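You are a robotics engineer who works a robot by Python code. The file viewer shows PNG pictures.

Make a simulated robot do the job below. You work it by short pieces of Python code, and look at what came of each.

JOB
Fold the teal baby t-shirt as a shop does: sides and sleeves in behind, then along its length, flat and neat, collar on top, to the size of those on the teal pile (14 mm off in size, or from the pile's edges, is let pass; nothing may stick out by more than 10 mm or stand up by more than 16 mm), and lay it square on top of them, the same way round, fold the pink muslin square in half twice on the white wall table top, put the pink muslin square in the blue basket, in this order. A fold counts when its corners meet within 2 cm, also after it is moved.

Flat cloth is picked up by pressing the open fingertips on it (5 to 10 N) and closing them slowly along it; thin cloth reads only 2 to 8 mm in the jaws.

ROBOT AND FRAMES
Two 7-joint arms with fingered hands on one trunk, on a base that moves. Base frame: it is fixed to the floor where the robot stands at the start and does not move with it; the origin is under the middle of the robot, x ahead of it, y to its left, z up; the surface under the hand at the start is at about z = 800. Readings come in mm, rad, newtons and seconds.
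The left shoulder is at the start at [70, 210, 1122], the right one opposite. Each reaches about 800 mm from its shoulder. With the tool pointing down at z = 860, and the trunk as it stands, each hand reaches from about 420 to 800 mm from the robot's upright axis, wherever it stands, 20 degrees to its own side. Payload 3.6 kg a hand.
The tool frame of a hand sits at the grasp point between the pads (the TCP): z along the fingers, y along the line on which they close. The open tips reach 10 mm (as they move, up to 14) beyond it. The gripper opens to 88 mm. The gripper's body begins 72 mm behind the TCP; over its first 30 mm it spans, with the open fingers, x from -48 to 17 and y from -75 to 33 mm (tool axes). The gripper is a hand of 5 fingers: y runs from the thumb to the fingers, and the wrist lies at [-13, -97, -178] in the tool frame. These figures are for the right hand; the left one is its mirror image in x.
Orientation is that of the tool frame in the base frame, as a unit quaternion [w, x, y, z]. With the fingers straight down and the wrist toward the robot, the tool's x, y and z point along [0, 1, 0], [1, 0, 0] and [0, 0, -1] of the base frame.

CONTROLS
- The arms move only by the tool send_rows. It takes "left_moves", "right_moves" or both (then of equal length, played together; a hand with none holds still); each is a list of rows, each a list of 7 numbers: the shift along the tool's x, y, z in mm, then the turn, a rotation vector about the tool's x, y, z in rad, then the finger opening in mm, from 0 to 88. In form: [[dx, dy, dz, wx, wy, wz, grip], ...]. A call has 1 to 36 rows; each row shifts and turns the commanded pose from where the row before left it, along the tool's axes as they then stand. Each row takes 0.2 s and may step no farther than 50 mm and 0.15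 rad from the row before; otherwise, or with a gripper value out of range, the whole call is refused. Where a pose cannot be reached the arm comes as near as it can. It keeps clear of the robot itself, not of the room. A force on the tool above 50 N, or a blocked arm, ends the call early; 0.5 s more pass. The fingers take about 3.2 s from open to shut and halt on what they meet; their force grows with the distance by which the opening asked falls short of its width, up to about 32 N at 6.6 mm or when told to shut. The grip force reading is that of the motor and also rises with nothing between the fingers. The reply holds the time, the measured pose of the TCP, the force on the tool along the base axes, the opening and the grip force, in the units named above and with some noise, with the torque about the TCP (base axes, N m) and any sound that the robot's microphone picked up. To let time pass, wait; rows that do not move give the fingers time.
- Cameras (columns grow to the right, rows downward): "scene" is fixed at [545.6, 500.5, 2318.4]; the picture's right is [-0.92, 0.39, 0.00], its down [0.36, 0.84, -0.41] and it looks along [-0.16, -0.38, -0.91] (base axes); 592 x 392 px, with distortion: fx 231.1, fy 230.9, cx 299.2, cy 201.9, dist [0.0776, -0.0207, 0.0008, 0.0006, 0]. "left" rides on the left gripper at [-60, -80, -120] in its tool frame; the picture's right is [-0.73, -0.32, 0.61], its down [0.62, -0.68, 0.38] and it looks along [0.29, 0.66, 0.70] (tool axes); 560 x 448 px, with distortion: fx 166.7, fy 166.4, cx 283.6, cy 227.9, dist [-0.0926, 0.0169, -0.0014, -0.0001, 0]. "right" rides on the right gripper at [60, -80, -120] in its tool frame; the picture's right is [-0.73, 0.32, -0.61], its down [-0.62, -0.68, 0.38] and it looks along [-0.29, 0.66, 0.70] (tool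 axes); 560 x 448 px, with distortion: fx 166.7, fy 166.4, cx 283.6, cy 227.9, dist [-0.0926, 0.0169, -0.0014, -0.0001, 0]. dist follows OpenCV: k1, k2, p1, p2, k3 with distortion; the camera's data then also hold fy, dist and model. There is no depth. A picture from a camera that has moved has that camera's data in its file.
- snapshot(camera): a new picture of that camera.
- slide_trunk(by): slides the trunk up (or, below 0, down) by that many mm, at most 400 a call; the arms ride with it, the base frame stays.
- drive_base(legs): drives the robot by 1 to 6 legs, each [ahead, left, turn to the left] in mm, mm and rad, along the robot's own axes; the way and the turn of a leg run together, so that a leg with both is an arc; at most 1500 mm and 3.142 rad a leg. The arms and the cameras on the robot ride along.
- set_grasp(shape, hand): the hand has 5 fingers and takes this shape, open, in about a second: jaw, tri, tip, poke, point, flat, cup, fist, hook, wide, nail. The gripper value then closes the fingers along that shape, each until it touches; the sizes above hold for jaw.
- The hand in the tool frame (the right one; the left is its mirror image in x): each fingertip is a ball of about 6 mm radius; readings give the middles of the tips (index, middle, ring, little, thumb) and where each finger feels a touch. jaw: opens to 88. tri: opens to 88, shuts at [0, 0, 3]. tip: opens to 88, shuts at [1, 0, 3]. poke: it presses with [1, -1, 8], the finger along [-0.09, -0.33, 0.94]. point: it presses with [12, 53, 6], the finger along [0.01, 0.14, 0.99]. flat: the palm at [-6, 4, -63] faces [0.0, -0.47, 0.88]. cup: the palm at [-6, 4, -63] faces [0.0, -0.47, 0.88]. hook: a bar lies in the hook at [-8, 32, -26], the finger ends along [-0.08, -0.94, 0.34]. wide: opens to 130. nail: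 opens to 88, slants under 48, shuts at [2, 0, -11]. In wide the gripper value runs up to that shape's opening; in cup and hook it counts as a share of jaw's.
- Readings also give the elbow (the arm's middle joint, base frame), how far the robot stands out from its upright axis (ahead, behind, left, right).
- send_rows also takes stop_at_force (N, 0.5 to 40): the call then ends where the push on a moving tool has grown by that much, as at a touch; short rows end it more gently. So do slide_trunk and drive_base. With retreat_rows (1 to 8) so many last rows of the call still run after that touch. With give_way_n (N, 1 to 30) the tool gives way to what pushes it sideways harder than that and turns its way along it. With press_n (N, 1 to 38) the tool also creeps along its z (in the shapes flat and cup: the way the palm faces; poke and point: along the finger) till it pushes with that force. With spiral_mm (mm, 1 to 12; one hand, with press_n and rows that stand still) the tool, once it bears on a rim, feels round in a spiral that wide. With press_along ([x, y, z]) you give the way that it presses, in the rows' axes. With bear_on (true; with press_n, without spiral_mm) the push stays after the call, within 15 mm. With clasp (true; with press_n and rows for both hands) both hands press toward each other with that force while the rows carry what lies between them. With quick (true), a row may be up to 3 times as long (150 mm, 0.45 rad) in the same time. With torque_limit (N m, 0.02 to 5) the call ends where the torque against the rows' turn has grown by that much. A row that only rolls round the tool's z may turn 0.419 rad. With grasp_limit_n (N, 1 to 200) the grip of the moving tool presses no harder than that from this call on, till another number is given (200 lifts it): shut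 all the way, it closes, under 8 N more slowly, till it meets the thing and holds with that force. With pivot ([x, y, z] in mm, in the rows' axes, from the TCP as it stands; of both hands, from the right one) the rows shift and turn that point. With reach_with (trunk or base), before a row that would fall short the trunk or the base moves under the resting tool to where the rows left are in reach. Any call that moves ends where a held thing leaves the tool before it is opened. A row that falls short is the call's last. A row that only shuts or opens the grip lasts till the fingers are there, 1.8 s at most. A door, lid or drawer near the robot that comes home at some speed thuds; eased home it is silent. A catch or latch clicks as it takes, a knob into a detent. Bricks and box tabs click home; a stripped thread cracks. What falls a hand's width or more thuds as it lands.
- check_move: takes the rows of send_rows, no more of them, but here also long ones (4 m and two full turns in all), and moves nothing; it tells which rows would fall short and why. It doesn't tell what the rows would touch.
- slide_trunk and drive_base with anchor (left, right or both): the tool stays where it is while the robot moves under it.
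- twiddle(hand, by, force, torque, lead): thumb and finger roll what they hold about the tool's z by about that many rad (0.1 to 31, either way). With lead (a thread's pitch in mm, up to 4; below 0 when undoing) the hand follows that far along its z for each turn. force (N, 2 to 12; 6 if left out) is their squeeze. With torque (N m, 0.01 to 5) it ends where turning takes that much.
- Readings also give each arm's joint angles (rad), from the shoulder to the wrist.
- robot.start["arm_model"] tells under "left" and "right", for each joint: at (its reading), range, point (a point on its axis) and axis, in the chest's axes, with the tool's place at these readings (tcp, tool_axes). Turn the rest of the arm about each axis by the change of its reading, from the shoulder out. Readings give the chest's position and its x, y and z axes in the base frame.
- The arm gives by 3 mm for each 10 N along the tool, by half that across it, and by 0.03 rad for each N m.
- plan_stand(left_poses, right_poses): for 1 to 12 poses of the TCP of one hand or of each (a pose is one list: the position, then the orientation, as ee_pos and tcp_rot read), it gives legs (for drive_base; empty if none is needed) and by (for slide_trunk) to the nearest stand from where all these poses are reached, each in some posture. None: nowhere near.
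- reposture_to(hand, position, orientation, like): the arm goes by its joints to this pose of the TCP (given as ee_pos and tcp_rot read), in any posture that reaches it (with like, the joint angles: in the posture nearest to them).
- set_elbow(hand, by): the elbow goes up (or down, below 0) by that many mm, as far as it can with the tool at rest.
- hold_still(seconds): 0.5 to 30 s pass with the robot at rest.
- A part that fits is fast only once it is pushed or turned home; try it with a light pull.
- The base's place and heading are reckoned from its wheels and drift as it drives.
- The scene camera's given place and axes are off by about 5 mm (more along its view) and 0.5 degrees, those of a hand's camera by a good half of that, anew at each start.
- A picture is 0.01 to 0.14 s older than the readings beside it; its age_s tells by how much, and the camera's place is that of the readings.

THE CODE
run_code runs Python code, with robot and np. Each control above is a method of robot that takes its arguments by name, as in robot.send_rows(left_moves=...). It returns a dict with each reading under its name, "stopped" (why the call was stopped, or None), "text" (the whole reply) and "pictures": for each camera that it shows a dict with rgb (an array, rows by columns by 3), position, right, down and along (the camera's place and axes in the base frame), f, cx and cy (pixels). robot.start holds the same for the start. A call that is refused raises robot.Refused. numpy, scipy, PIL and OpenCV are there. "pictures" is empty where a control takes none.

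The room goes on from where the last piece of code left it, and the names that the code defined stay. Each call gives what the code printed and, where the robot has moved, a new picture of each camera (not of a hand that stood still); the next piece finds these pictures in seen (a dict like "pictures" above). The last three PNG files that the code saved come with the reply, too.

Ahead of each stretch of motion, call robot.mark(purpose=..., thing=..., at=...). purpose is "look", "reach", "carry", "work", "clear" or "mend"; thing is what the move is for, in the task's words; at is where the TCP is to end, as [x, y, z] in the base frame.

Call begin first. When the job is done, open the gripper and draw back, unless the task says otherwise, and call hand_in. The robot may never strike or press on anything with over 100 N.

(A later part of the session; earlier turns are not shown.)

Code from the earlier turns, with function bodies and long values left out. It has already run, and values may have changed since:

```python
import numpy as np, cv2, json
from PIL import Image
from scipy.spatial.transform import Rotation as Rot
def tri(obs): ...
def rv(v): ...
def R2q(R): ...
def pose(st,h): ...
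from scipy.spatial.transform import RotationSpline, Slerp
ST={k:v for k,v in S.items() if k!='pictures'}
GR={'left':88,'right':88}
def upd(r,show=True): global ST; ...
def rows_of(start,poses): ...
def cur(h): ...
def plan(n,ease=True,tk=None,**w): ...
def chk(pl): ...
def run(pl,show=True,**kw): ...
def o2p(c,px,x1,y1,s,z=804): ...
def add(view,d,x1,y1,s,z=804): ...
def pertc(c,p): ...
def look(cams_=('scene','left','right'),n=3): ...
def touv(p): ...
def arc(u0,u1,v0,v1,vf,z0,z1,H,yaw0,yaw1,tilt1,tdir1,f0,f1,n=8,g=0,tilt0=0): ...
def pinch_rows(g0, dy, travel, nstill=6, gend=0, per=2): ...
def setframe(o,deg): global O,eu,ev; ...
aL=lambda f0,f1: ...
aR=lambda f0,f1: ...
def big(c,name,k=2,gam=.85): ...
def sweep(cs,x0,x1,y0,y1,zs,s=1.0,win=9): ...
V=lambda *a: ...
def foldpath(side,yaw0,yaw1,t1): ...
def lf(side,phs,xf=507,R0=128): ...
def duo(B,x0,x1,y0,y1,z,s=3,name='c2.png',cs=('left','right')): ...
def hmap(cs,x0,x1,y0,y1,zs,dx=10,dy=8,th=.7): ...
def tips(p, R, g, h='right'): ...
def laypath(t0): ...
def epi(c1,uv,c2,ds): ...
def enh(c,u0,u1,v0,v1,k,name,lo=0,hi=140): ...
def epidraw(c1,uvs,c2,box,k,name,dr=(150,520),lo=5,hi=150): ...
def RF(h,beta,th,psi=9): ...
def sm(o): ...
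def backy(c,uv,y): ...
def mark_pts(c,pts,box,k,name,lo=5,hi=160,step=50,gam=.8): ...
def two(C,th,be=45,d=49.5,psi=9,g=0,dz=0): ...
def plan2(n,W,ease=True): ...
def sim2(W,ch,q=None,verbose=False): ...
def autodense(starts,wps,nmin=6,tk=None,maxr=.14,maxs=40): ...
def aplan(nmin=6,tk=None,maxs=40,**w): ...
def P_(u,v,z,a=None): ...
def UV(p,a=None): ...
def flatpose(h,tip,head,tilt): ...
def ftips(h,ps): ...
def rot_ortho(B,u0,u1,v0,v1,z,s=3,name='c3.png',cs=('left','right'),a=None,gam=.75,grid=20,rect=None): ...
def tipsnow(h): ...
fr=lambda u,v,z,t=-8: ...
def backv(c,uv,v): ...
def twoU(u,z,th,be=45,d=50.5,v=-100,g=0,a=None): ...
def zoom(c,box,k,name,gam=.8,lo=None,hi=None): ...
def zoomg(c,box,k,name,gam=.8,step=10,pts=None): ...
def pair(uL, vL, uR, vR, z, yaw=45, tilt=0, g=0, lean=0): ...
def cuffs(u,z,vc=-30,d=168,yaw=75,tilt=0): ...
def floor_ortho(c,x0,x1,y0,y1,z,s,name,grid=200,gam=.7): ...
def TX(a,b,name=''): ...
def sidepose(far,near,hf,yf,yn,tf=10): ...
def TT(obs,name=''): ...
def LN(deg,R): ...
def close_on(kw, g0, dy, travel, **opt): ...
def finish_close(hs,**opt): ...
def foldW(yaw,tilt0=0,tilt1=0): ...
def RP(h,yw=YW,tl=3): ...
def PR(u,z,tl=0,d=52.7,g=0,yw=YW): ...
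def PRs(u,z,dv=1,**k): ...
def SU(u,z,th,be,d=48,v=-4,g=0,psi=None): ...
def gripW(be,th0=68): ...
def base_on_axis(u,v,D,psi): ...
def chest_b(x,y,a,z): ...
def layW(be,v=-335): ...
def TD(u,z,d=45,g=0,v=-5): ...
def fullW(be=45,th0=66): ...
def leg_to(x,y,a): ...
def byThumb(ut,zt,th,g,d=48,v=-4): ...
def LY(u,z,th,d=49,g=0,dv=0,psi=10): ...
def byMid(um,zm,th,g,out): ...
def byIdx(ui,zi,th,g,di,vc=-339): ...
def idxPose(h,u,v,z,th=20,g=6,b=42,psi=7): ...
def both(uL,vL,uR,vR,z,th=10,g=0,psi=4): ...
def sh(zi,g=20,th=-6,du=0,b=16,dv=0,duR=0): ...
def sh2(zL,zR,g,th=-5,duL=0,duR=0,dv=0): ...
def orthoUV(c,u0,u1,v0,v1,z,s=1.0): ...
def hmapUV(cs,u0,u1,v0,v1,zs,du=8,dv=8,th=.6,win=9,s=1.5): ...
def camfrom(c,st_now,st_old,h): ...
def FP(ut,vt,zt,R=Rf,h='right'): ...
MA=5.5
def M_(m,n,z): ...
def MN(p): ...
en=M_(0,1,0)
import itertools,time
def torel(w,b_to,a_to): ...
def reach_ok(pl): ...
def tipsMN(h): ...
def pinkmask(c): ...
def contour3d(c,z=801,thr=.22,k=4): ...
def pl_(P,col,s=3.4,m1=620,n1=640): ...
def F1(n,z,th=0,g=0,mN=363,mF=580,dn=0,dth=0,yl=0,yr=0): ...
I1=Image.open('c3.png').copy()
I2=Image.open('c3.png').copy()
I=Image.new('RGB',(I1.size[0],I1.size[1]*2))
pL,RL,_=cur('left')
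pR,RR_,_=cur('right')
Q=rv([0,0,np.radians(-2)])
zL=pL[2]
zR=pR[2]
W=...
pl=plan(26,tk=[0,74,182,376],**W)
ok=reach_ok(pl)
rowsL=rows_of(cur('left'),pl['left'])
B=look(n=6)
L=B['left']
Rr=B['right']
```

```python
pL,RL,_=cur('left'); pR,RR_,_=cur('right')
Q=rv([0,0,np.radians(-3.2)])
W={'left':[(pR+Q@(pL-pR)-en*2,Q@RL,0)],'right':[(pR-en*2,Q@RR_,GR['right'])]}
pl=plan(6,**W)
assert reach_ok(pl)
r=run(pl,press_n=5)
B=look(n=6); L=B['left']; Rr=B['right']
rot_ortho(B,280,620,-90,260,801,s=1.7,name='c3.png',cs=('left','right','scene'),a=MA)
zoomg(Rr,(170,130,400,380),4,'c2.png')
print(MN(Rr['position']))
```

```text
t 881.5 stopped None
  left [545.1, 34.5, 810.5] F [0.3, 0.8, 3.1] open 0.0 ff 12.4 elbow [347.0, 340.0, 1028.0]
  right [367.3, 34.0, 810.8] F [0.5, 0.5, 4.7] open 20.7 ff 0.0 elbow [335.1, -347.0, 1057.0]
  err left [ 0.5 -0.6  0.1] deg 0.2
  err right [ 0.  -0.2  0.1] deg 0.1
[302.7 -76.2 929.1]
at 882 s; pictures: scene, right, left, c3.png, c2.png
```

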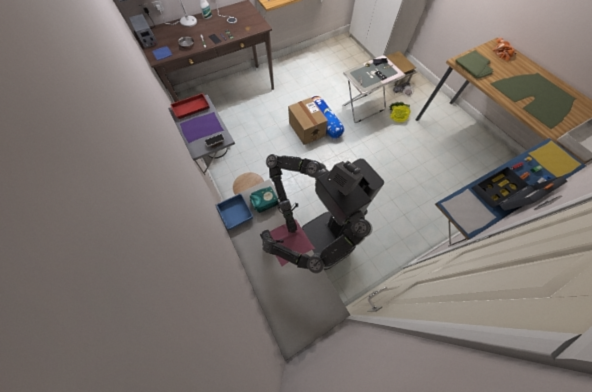

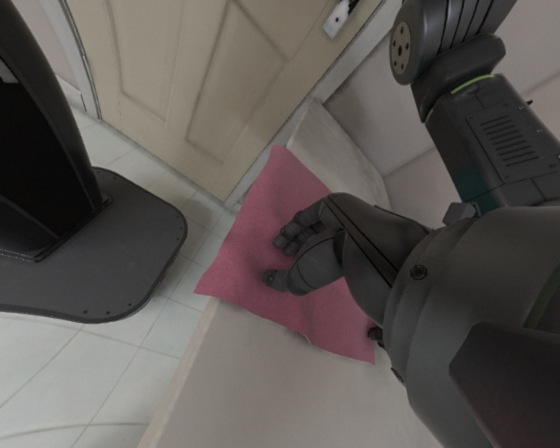

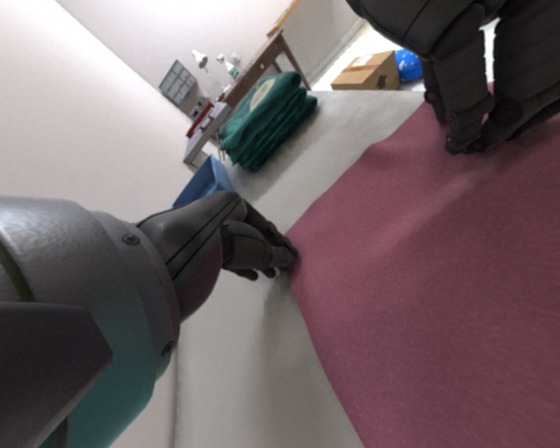

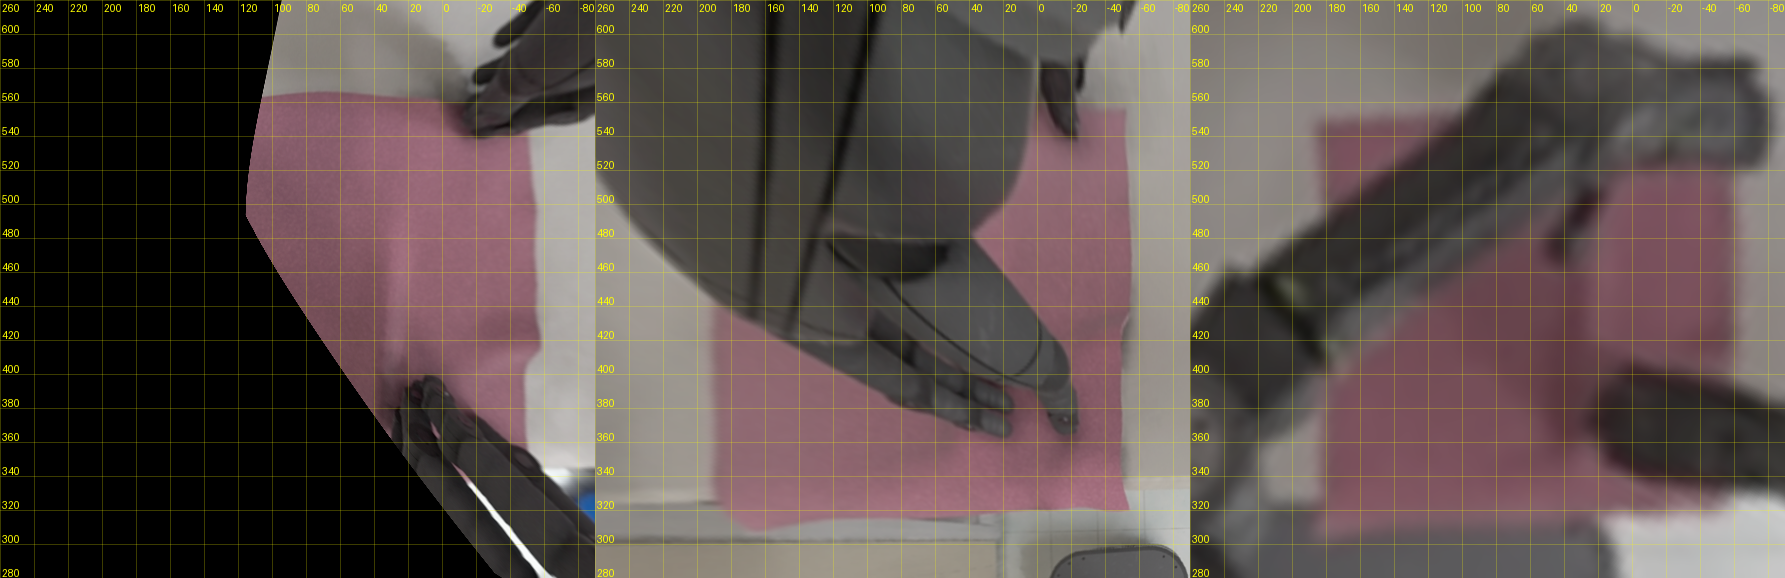

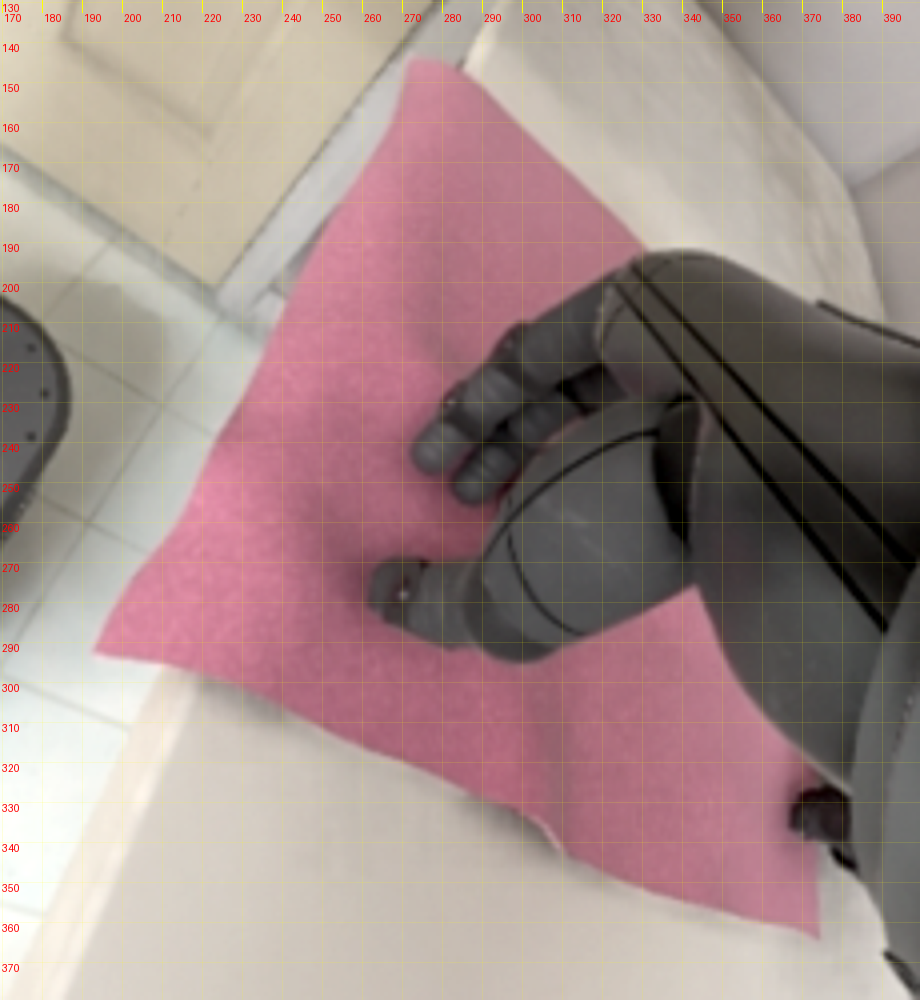

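```python
FA=MA+1.5   # heading square to the table's edge
def SW(m,z,th,be=10,g=0,nc=69,d=106,dm=0,dz=0,psi=None):
    psi=FA if psi is None else psi
    out={}
    for h,s in (('left',1),('right',-1)):
        out[h]=(M_(m-s*d*0.026+s*dm,nc+(m-330)*0.026*0+s*d,z+s*dz),RF(h,be,th,psi),g)
    return out
qn={h:np.array(ST[h+'_joint angles']) for h in ['left','right']}
for be,D,cz in itertools.product((0,12,25),(380,420,460),(1170,)):
    b=M_(330-D,62,0); ch=chest_b(b[0],b[1],np.radians(FA),cz)
    W=[SW(400,880,0,be),SW(290,830,40,be),SW(305,797,60,be),SW(335,797,60,be),SW(352,855,25,be),SW(440,893,0,be),SW(548,814,-15,be),SW(565,830,-15,be)]
    o=sim2(W,ch,qn); print(be,D,cz,'L',sm(o['left'][1:]),'| R',sm(o['right'][1:]),'max elbow n',np.round(max(MN(x[3][3])[1] for x in o['left'])))
```

```text
0 380 1170 L 130/0.14 0/0.28 0/0.36 0/0.12 117/0.02 108/0.02 39/0.02 | R 95/0.14 0/0.29 0/0.36 0/0.11 121/0.02 111/0.02 41/0.02 max elbow n 468.0
0 420 1170 L 60/0.13 0/0.31 0/0.38 0/0.20 127/0.02 72/0.03 0/0.04 | R 46/0.12 0/0.30 0/0.38 0/0.20 89/0.02 4/0.23 0/0.24 max elbow n 461.0
0 460 1170 L 28/0.09 0/0.30 0/0.38 0/0.20 45/0.02 0/0.32 0/0.19 | R 15/0.09 0/0.29 0/0.38 0/0.20 35/0.02 0/0.33 0/0.35 max elbow n 459.0
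12 380 1170 L 0/0.18 0/0.28 0/0.36 0/0.11 1/0.02 0/0.28 0/0.29 | R 0/0.18 0/0.30 0/0.37 0/0.10 0/0.02 0/0.27 0/0.28 max elbow n 498.0
12 420 1170 L 0/0.24 0/0.33 0/0.40 0/0.21 0/0.06 0/0.31 0/0.32 | R 0/0.23 0/0.34 0/0.41 0/0.20 0/0.08 0/0.32 0/0.32 max elbow n 495.0
12 460 1170 L 0/0.30 0/0.37 0/0.44 0/0.32 0/0.14 0/0.39 0/0.40 | R 0/0.30 0/0.39 0/0.46 0/0.31 0/0.16 0/0.39 0/0.40 max elbow n 489.0
25 380 1170 L 0/0.22 0/0.44 0/0.48 0/0.14 0/0.33 0/0.44 0/0.43 | R 0/0.21 0/0.45 0/0.48 0/0.14 0/0.36 0/0.45 0/0.44 max elbow n 513.0
25 420 1170 L 0/0.28 0/0.50 0/0.49 0/0.24 0/0.39 0/0.48 0/0.46 | R 0/0.27 0/0.48 0/0.47 0/0.24 0/0.41 0/0.48 0/0.46 max elbow n 505.0
25 460 1170 L 0/0.35 0/0.46 0/0.44 0/0.36 0/0.45 0/0.51 0/0.47 | R 0/0.35 0/0.43 0/0.41 0/0.36 0/0.47 0/0.50 0/0.48 max elbow n 496.0
at 882 s; pictures: none, as the robot has not moved
```

```python
bT=M_(-130,60,0); aT=np.radians(FA)
hv=torel(SW(285,865,38,18,30),bT,aT)
print({h:np.round(MN(hv[h][0])).tolist() for h in hv})
W={}
for h in ['left','right']:
    p,R,g=cur(h); Rm=Slerp([0,1],Rot.from_matrix([R,hv[h][1]]))
    mid=0.5*(p+hv[h][0]); mid[2]=872
    if h=='left': mid=mid+en*25
    W[h]=[(p+V(0,0,22),R,g),(mid,Rm(0.45).as_matrix(),30),hv[h]]
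pl=aplan(14,tk=[0,.12,.55,1],**W); print(len(pl['left']))
for h in pl: pl[h]=[(p,R,(GR[h] if i<4 else 30)) for i,(p,R,g) in enumerate(pl[h])]
assert reach_ok(pl)
for a,b in zip(pl['left'][::2],pl['right'][::2]): print(np.round(MN(a[0])),np.round(MN(a[0]+a[1]@V(-60,-80,-120))),np.round(MN(b[0])),np.round(MN(b[0]+b[1]@V(60,-80,-120))),round(min(tips(*a,'left')[:,2].min(),tips(*b)[:,2].min())))
robot.mark(purpose='reach',thing='pink muslin square, near corners',at=M_(332,-37,797).round().tolist())
r=run(pl)
r=robot.drive_base(legs=[leg_to(bT[0],bT[1],aT)]); upd(r)
print(ST['robot x, y, heading'],{h:np.round(MN(pose(ST,h)[0])).tolist() for h in ['left','right']},MN(ST['left_elbow']),ST['chest position'])
B=look(n=6); L=B['left']; Rr=B['right']
rot_ortho(B,280,620,-90,230,801,s=1.8,name='c3.png',cs=('left','right','scene'),a=MA)
big(L,'c1.png'); big(Rr,'c2.png')
```

```text
{'left': [457.0, 194.0, 865.0], 'right': [474.0, -17.0, 865.0]}
26
[546. -18. 813.] [494.  71. 930.] [369.  -1. 813.] [302. -78. 931.] 809
[546. -18. 818.] [494.  71. 935.] [369.  -1. 818.] [302. -78. 937.] 815
[546. -18. 826.] [494.  71. 944.] [369.  -1. 827.] [302. -78. 945.] 824
[545. -16. 837.] [488.  72. 951.] [369.  -1. 837.] [298. -78. 953.] 834
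[539.   4. 849.] [465.  91. 956.] [377.  -3. 849.] [293. -77. 958.] 845
[525.  49. 863.] [431. 128. 959.] [394.  -5. 863.] [296. -75. 962.] 856
[507.  99. 871.] [395. 166. 957.] [415.  -8. 871.] [302. -70. 960.] 862
[493. 131. 872.] [364. 178. 946.] [431. -11. 872.] [305. -58. 950.] 861
[481. 156. 871.] [342. 179. 937.] [445. -13. 871.] [309. -44. 940.] 859
[472. 173. 870.] [328. 175. 930.] [457. -15. 870.] [315. -31. 933.] 856
[465. 184. 868.] [320. 170. 925.] [465. -16. 868.] [320. -21. 927.] 854
[461. 190. 867.] [317. 166. 923.] [470. -17. 867.] [324. -14. 923.] 852
[458. 193. 865.] [315. 164. 921.] [473. -17. 865.] [327. -10. 921.] 851
t 887.9 stopped None
  left [437.8, 239.1, 862.6] F [1.5, -0.8, 0.6] open 30.3 ff 0.0 elbow [-12.0, 400.0, 899.0]
  right [474.2, 30.3, 862.5] F [0.2, -0.2, 1.1] open 27.2 ff 0.0 elbow [185.0, -331.0, 941.0]
  err left [ 1.2  1.9 -2.4] deg 0.4
  err right [ 0.7  2.  -2.5] deg 0.2
t 889.6 stopped None
  left [266.9, 203.9, 861.6] F [1.5, -1.1, 0.7] open 30.3 ff 0.0 elbow [-176.0, 389.0, 899.0]
  right [291.9, -7.1, 861.6] F [-0.1, 0.1, 1.0] open 27.2 ff 0.0 elbow [-18.0, -353.0, 942.0]
[-136.2, 49.5, 0.112] {'left': [285.0, 177.0, 862.0], 'right': [290.0, -35.0, 862.0]} [-137.9  404.1  899. ] [-132.1, 53.6, 1170.2]
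at 890 s; pictures: scene, right, left, c3.png, c1.png, c2.png
```

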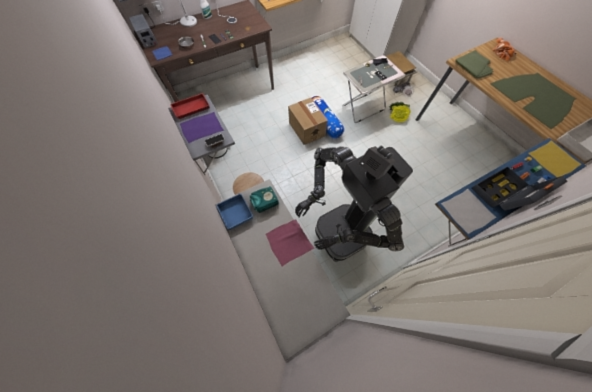

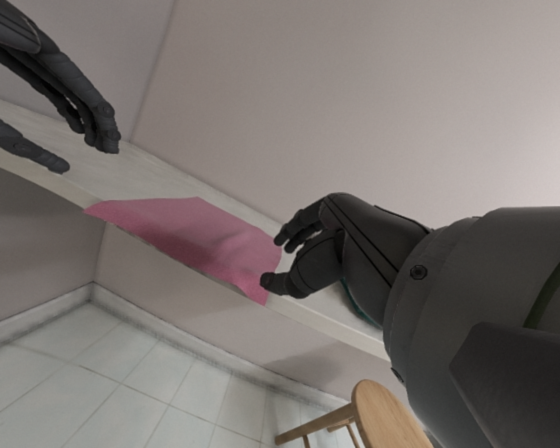

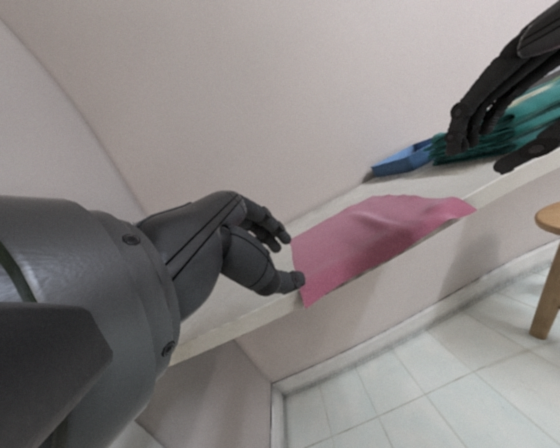

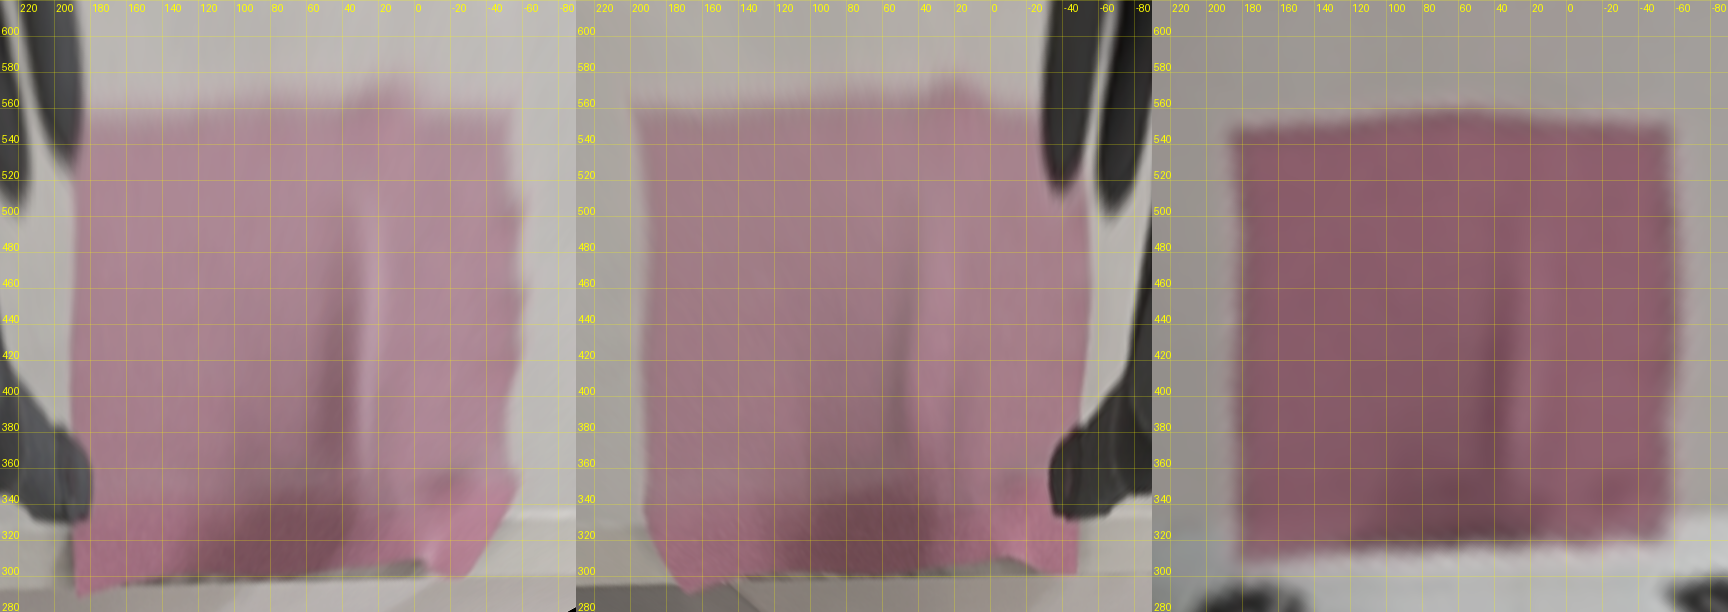

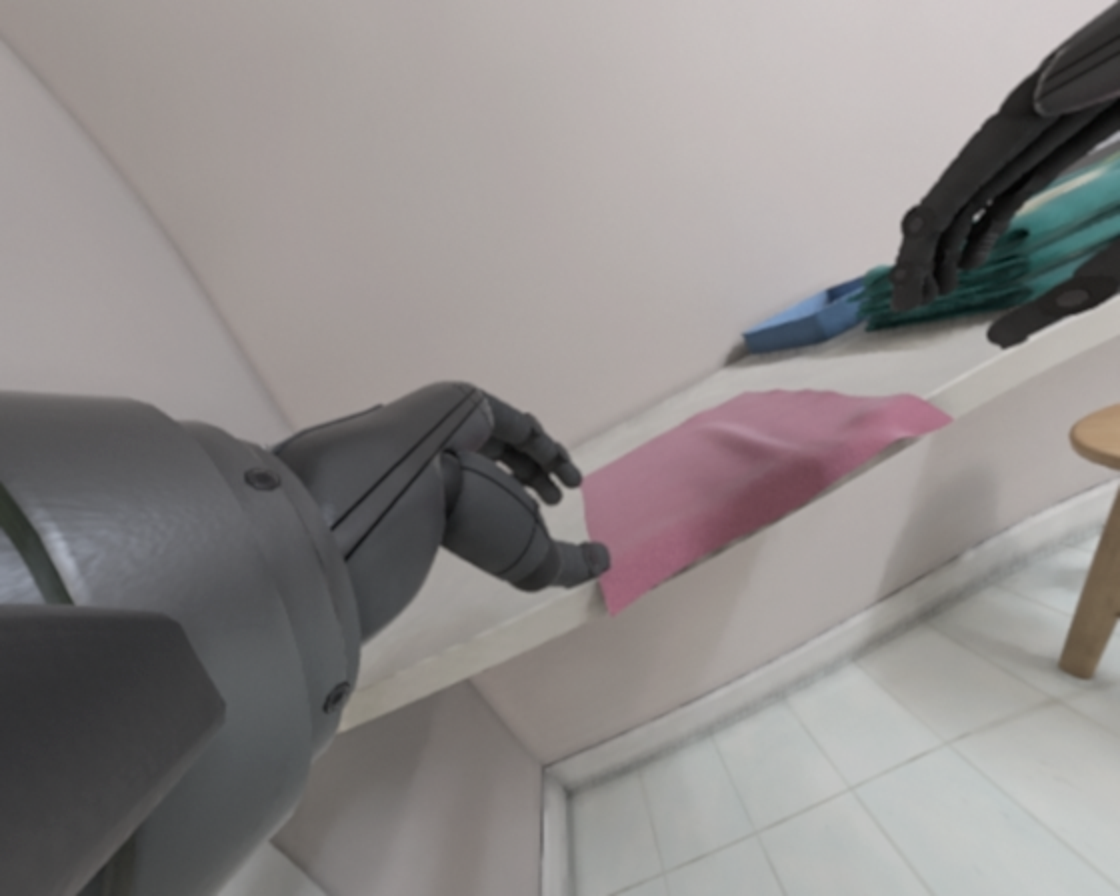

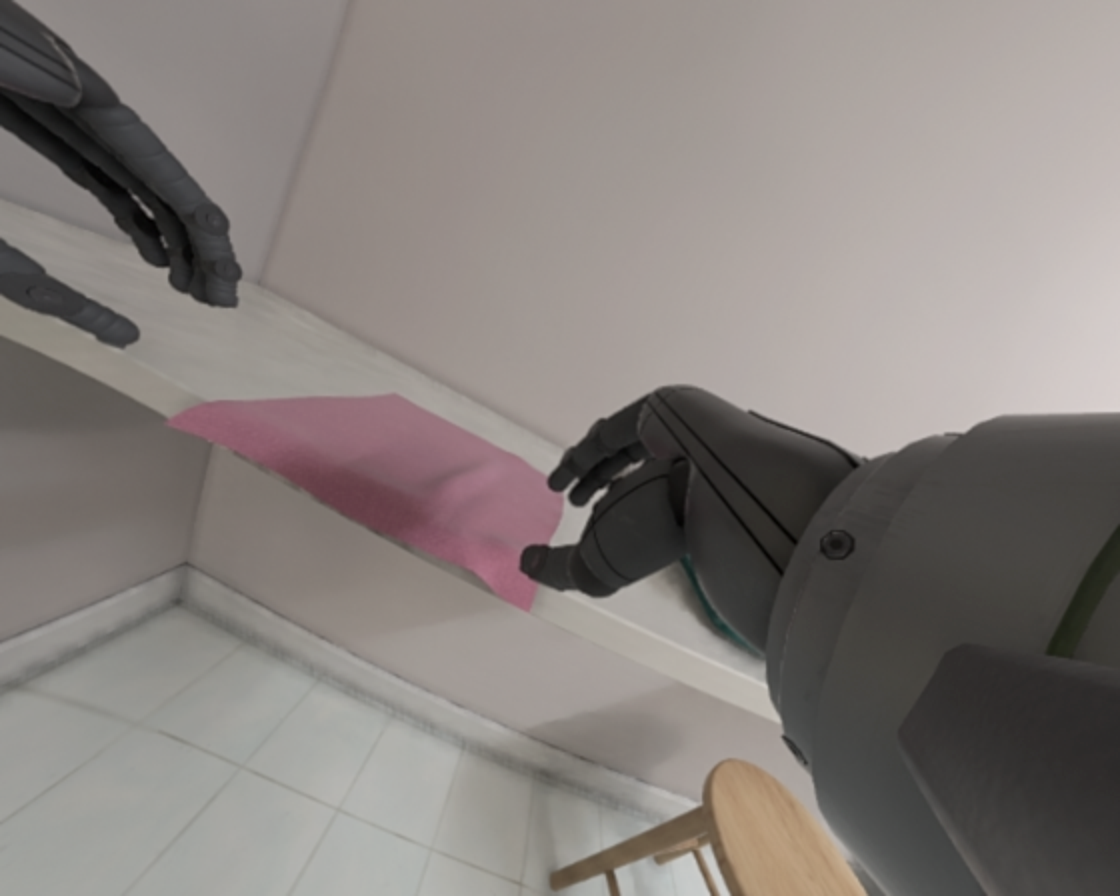

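```python
def TM(obs,name=''):
    p,e=tri([(c,np.array(uv,float)) for c,uv in obs]); print(name,np.round(MN(p),1),[x.tolist() for x in e]); return p
zoomg(L,(280,180,490,320),5,'c1.png'); zoomg(Rr,(70,180,290,320),5,'c2.png')
TM([(L,(305,307)),(Rr,(82.5,211.5))],'NL'); TM([(L,(476,210)),(Rr,(264.5,305))],'NR')
print(MN(L['position']),MN(Rr['position']))
rot_ortho(B,290,370,-110,260,800,s=3.2,name='c3.png',cs=('left',),a=MA,grid=10); I1=Image.open('c3.png').copy()
rot_ortho(B,290,370,-110,260,800,s=3.2,name='c3.png',cs=('right',),a=MA,grid=10); I2=Image.open('c3.png').copy()
I=Image.new('RGB',(I1.size[0],I1.size[1]*2)); I.paste(I1,(0,0)); I.paste(I2,(0,I1.size[1])); I.save('c3.png')
```

```text
NL [307.8 190.9 787.1] [[0.0, 0.1], [0.1, -0.1]]
NR [320.6 -52.  786.5] [[-0.6, -0.5], [-0.3, 0.6]]
[141.  155.9 915.5] [145.8 -18.6 917.5]
at 890 s; pictures: c1.png, c2.png, c3.png
```

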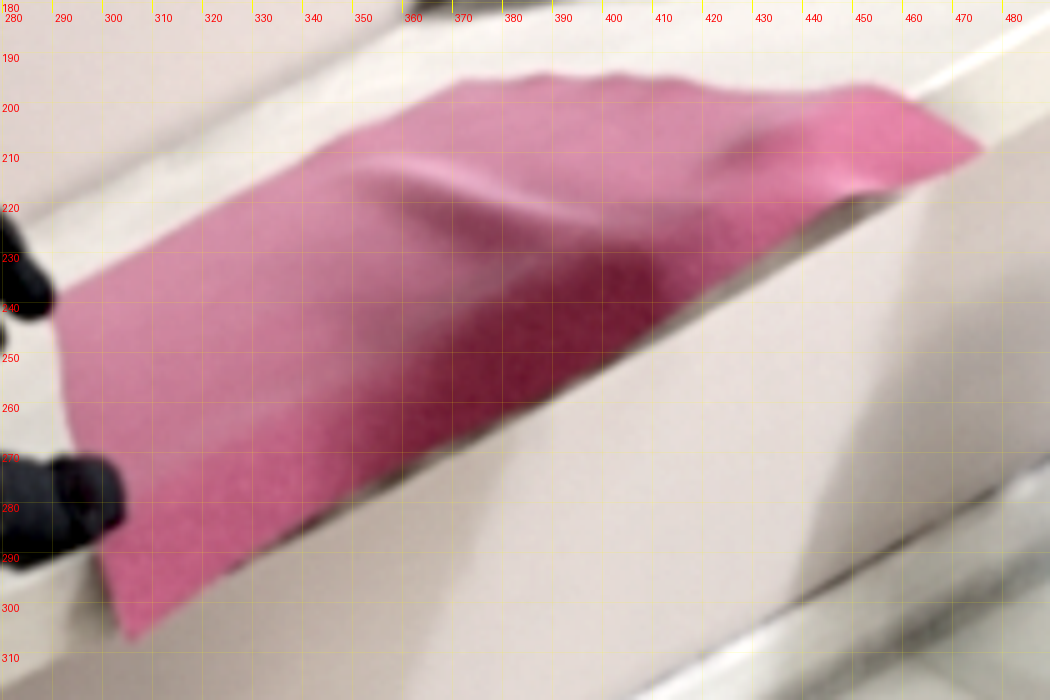

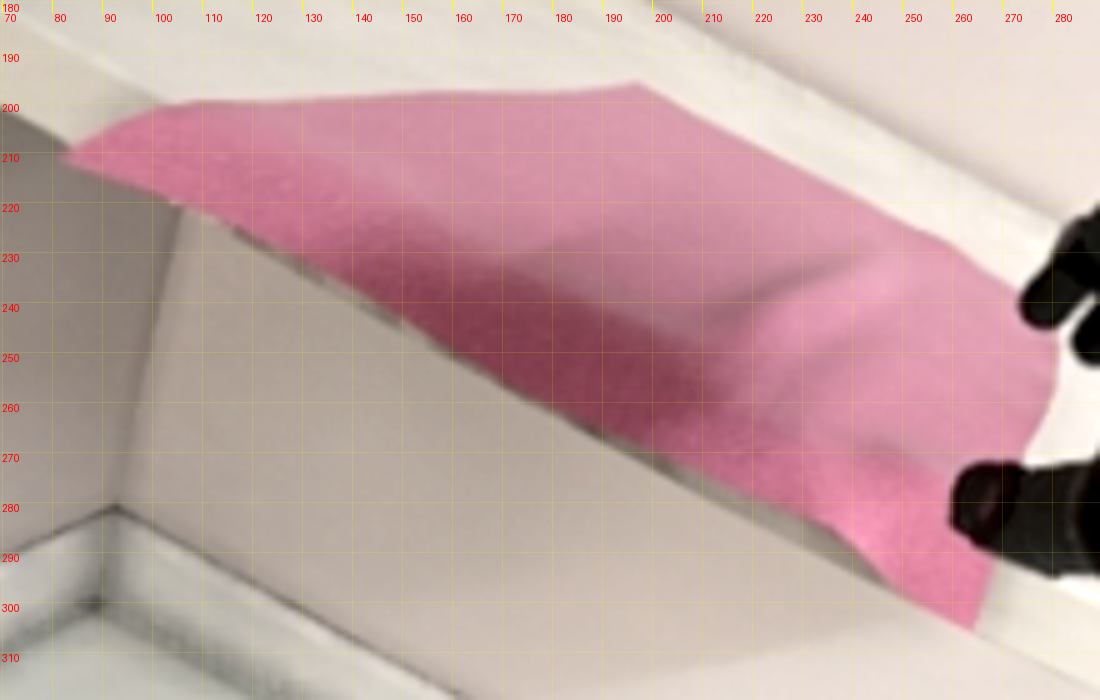

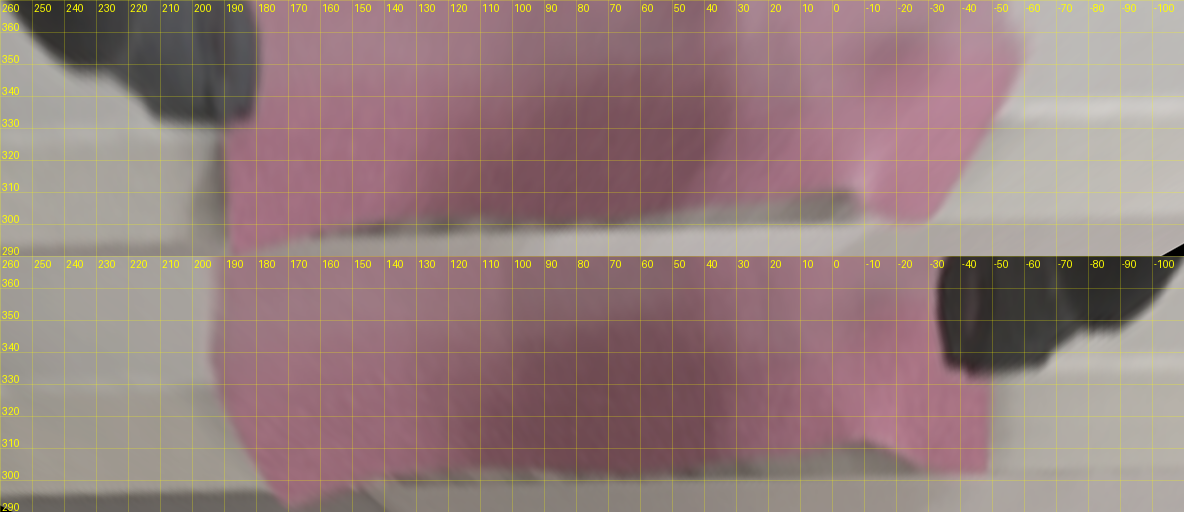

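```python
def thP(h,m,n,z,th,g,be=18,psi=None):
    R=RF(h,be,th,FA if psi is None else psi); t=tips(np.zeros(3),R,g,h)[4]
    return (M_(m,n,z)-t,R,g)
mt={'left':320,'right':328.5}; nt={'left':174,'right':-35}
W={h:[thP(h,mt[h]-58,nt[h],805,54,36),thP(h,mt[h]-34,nt[h],778,62,36),thP(h,mt[h]-14,nt[h],775.5,62,36),thP(h,mt[h],nt[h],776,62,36)] for h in mt}
pl=aplan(16,**W); print(len(pl['left']))
assert reach_ok(pl)
for a in pl['right']: print(np.round(MN(tips(*a))[[0,2,4]][:,[0,2]]).tolist())
r=run(pl)
print(tipsMN('left'),tipsMN('right'))
B=look(('left','right'),n=6); L=B['left']; Rr=B['right']
zoomg(L,(230,150,500,320),4,'c1.png'); zoomg(Rr,(60,150,330,320),4,'c2.png')
```

```text
16
[[307.0, 872.0], [312.0, 868.0], [273.0, 845.0]]
[[306.0, 871.0], [311.0, 867.0], [272.0, 843.0]]
[[305.0, 868.0], [310.0, 865.0], [271.0, 840.0]]
[[304.0, 865.0], [309.0, 862.0], [270.0, 835.0]]
[[302.0, 861.0], [308.0, 858.0], [270.0, 829.0]]
[[301.0, 856.0], [307.0, 852.0], [269.0, 821.0]]
[[300.0, 849.0], [306.0, 847.0], [270.0, 812.0]]
[[300.0, 842.0], [305.0, 840.0], [271.0, 803.0]]
[[303.0, 833.0], [309.0, 831.0], [277.0, 792.0]]
[[310.0, 825.0], [316.0, 823.0], [285.0, 783.0]]
[[318.0, 821.0], [324.0, 819.0], [295.0, 778.0]]
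[[329.0, 819.0], [336.0, 817.0], [306.0, 776.0]]
[[339.0, 819.0], [345.0, 817.0], [316.0, 776.0]]
[[345.0, 819.0], [351.0, 817.0], [322.0, 776.0]]
[[349.0, 819.0], [355.0, 817.0], [326.0, 776.0]]
[[352.0, 819.0], [358.0, 817.0], [328.0, 776.0]]
t 894.2 stopped None
  left [309.9, 205.7, 799.4] F [2.0, -1.6, 1.4] open 35.4 ff 0.1 elbow [-159.0, 325.0, 875.0]
  right [338.4, -3.1, 800.2] F [0.6, -0.1, 1.0] open 33.7 ff 0.1 elbow [-22.0, -298.0, 902.0]
  err left [-2.2  0.1  0.6] deg 0.3
  err right [-2.3 -0.5  1.4] deg 0.3
[[340.5, 170.3, 820.4], [344.2, 183.3, 816.1], [345.7, 197.4, 818.3], [341.3, 212.9, 821.7], [319.0, 174.4, 775.9]] [[349.5, -29.0, 819.5], [353.7, -42.3, 818.1], [355.8, -57.7, 817.2], [350.7, -72.3, 823.0], [326.9, -35.1, 777.3]]
at 894 s; pictures: scene, right, left, c1.png, c2.png
```

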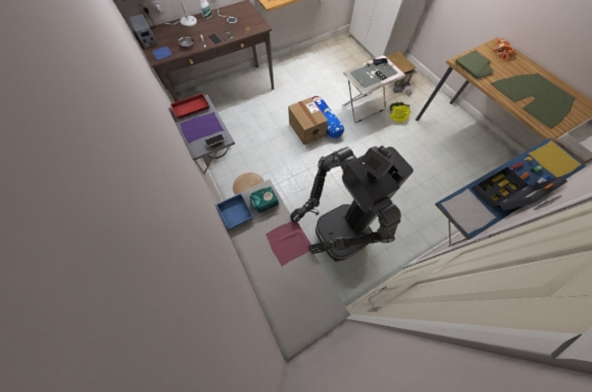

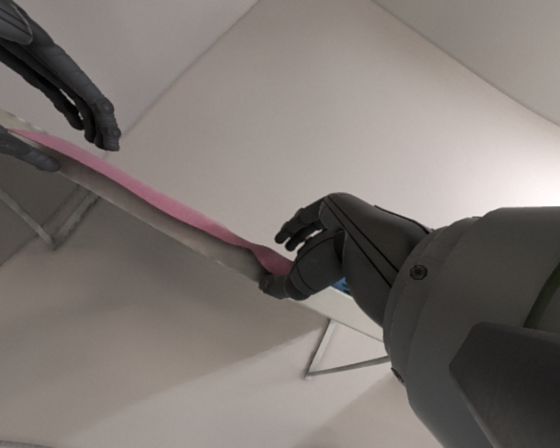

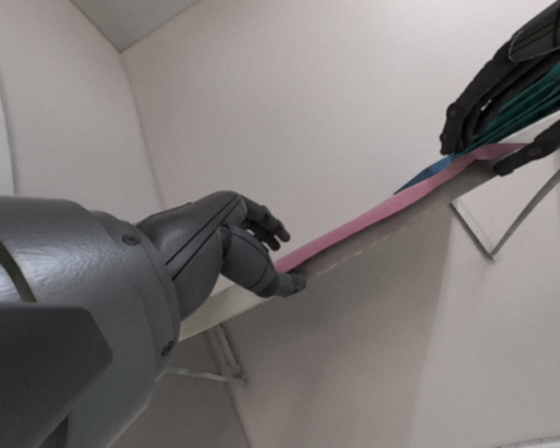

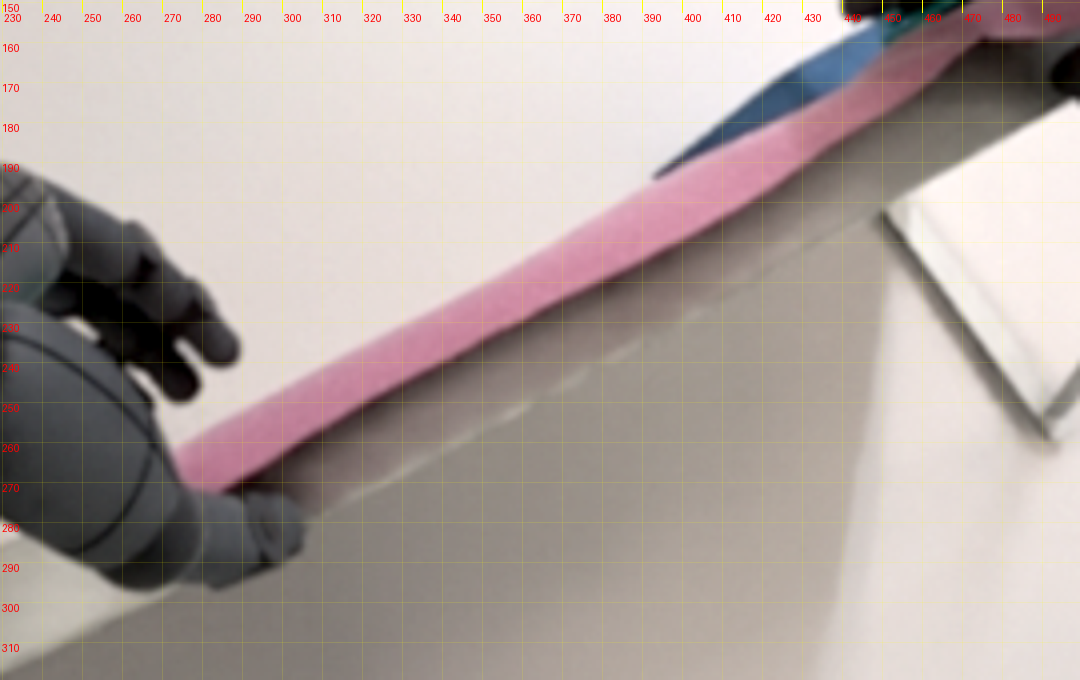

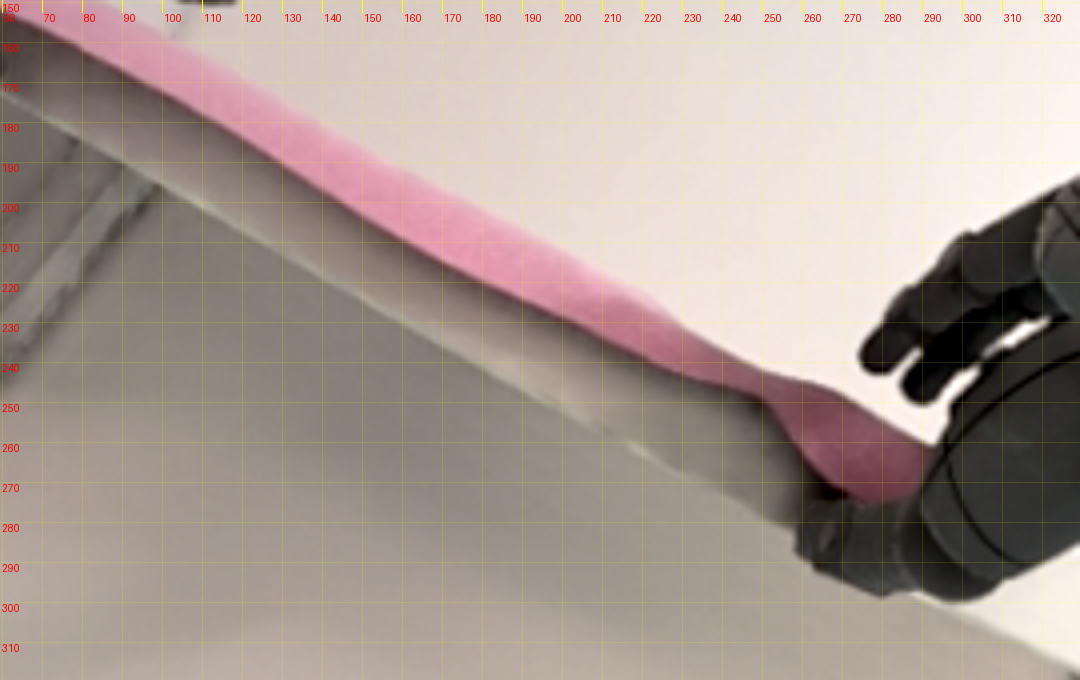

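```python
m1={'left':320,'right':328.5}; m2={'left':315.5,'right':325}
pl={h:[] for h in m1}
for f,z,g in [(0,778,36),(0,781,32),(0,785,28),(0.1,789,24),(.3,793,20),(.6,796,16),(.85,798,12),(1,799,12)]:
    for h in pl: pl[h].append(thP(h,m1[h]+(m2[h]-m1[h])*f,nt[h],z,62,g))
for h in pl: pl[h]+=[(pl[h][-1][0],pl[h][-1][1],0)]*5
assert reach_ok(pl)
robot.mark(purpose='work',thing='pink muslin square, take the near corners',at=pl['right'][-1][0].round().tolist())
r=run(pl,grasp_limit_n=8); finish_close(['left','right'])
print(tipsMN('left'),tipsMN('right'),ST['left_fingertips'],ST['right_fingertips'])
B=look(('left','right'),n=6); L=B['left']; Rr=B['right']
zoomg(L,(230,130,520,320),4,'c1.png'); zoomg(Rr,(40,130,330,320),4,'c2.png')
```

```text
t 898.5 stopped None
  left [302.4, 204.7, 811.6] F [2.7, -1.6, 1.5] open 0.0 ff 8.0 elbow [-168.0, 327.0, 877.0]
  right [331.2, -3.6, 810.9] F [0.4, -0.5, 2.3] open 0.0 ff 3.5 elbow [-27.0, -304.0, 905.0]
  err left [0.4 0.2 0.4] deg 0.5
  err right [-0.4 -0.  -0.3] deg 0.4
[[323.1, 165.6, 812.0], [328.3, 183.5, 810.5], [326.8, 196.3, 807.3], [321.6, 210.7, 811.4], [321.2, 174.1, 807.3]] [[334.0, -29.3, 812.8], [337.0, -42.3, 810.4], [335.5, -56.7, 807.4], [331.3, -71.8, 810.2], [330.5, -35.0, 803.9]] [[-8.2, 1.4, 4.6], [10.4, 2.7, 4.4], [22.8, -0.7, 0.8], [34.6, 0.7, -9.6], [0.1, -3.5, 2.6]] [[4.5, 4.0, 5.0], [-9.0, 3.0, 4.3], [-22.5, -0.6, -0.4], [-35.1, -0.3, -10.2], [-1.0, -5.6, 4.2]]
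at 899 s; pictures: scene, right, left, c1.png, c2.png
```

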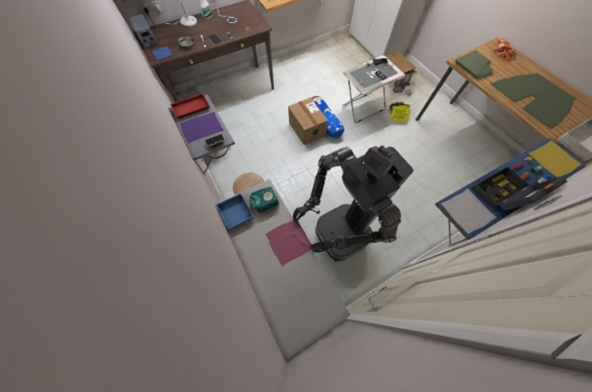

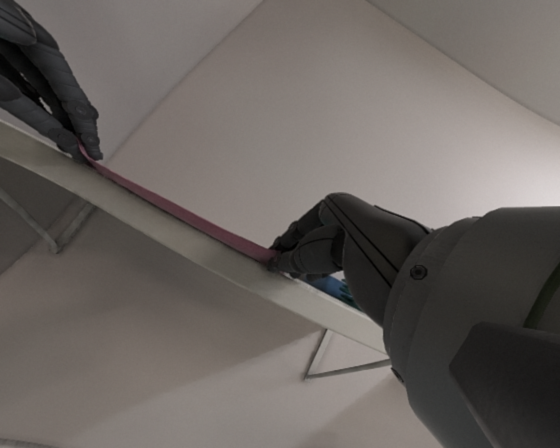

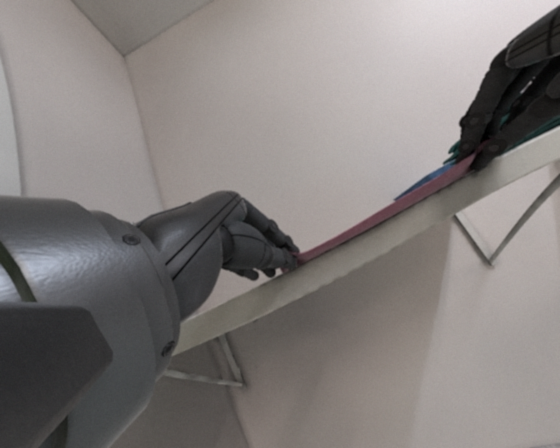

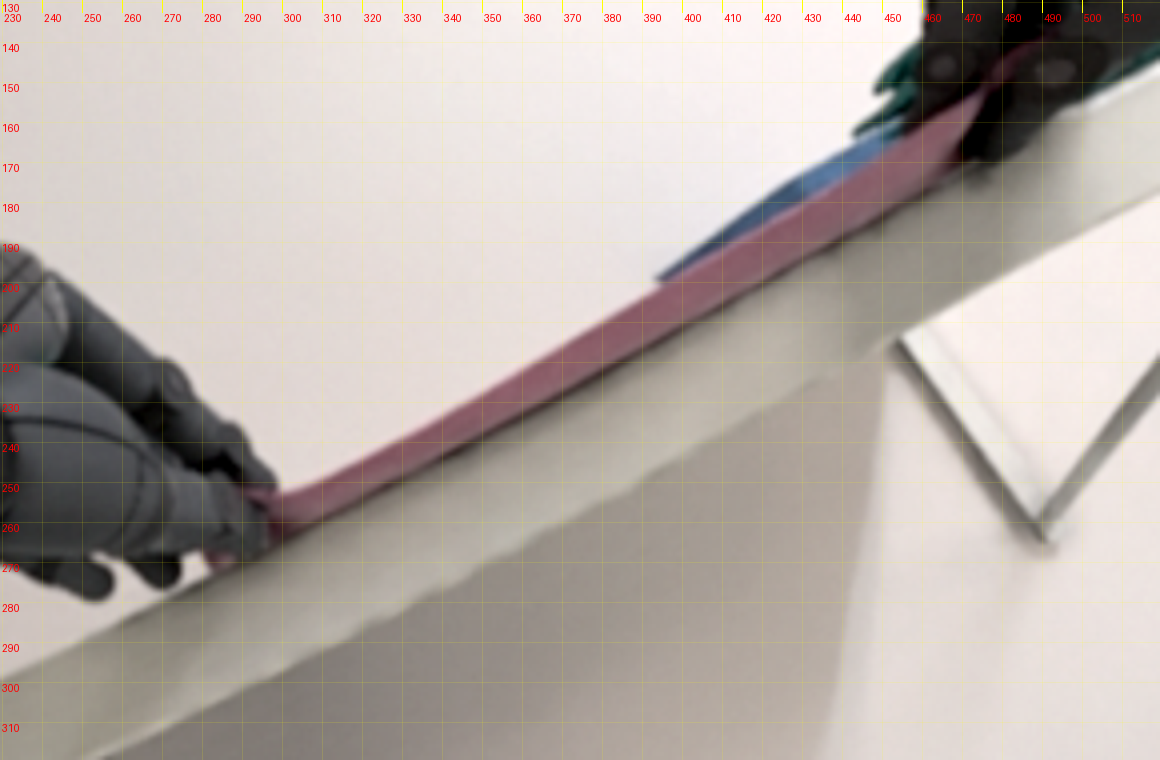

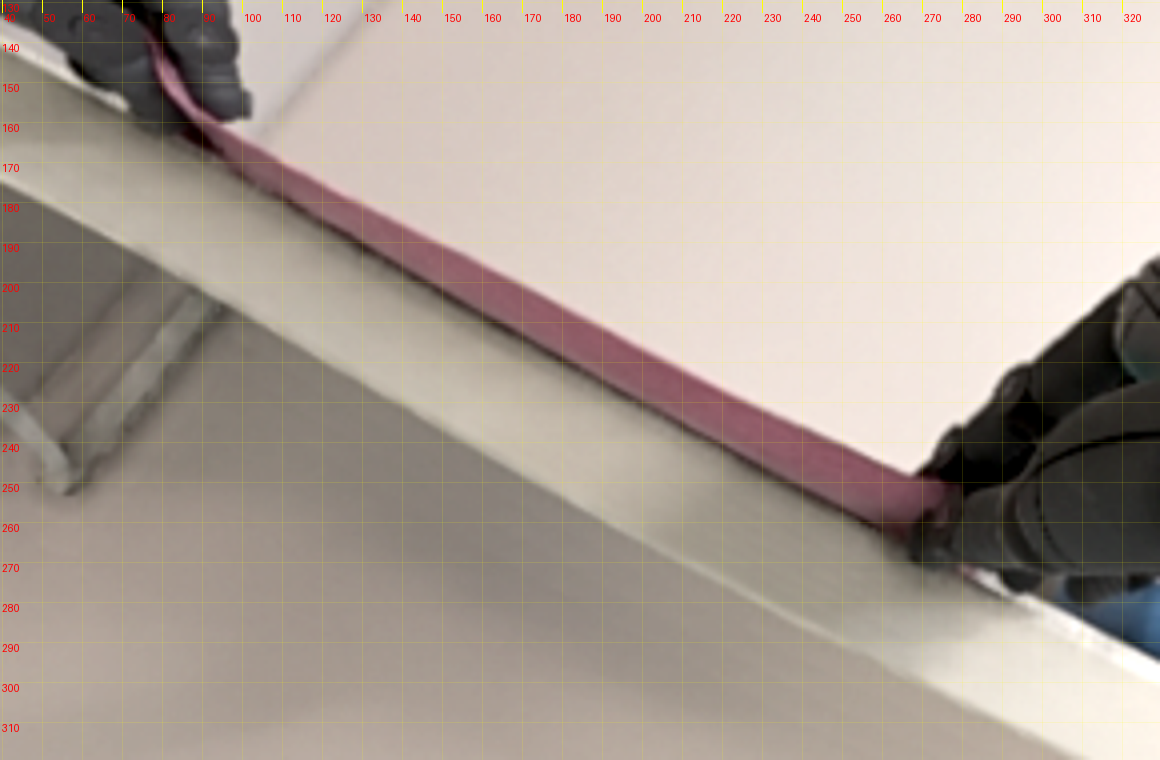

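```python
def pinP(h,m,n,z,th,be,g=0,psi=None):
    R=RF(h,be,th,FA if psi is None else psi); return (M_(m,n,z)-R@V(0,0,3.5),R,g)
path=[(336,830,48,18),(358,857,28,18),(398,885,10,16),(440,891,0,14),(485,867,-8,12),(519,837,-13,12),(532,821,-15,12)]
W={'left':[],'right':[]}
for i,(m,z,th,be) in enumerate(path):
    f=i/(len(path)-1); dm=5*(1-f)+1*f
    W['left'].append(pinP('left',m-dm,174.5+1*f,z,th,be,psi=FA-1.5*f)); W['right'].append(pinP('right',m+dm,-35.5,z,th,be,psi=FA-1.5*f))
pl=aplan(28,**W); print(len(pl['left']))
assert reach_ok(pl)
robot.mark(purpose='work',thing='pink muslin square, first fold',at=W['right'][-1][0].round().tolist())
r=run(pl)
print(tipsMN('left'),tipsMN('right'))
B=look(n=6); L=B['left']; Rr=B['right']
rot_ortho(B,380,620,-90,230,801,s=1.8,name='c3.png',cs=('left','right','scene'),a=MA)
big(L,'c1.png'); big(Rr,'c2.png')
```

```text
28
t 904.9 stopped None
  left [512.4, 226.7, 823.7] F [1.0, -2.2, 0.4] open 0.0 ff 8.1 elbow [173.0, 346.0, 1030.0]
  right [535.7, 15.1, 823.9] F [-0.6, 2.3, 0.2] open 0.0 ff 8.5 elbow [231.0, -180.0, 1032.0]
  err left [-0.1  0.3 -0.6] deg 0.4
  err right [ 0.8 -0.  -0.4] deg 0.3
[[534.0, 168.4, 820.4], [531.2, 183.4, 817.7], [529.5, 198.7, 818.5], [532.8, 212.4, 825.6], [529.3, 175.8, 821.0]] [[538.8, -29.3, 819.7], [536.0, -44.2, 817.2], [533.0, -58.4, 819.8], [535.1, -72.8, 826.4], [530.5, -34.7, 821.0]]
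at 905 s; pictures: scene, right, left, c3.png, c1.png, c2.png
```

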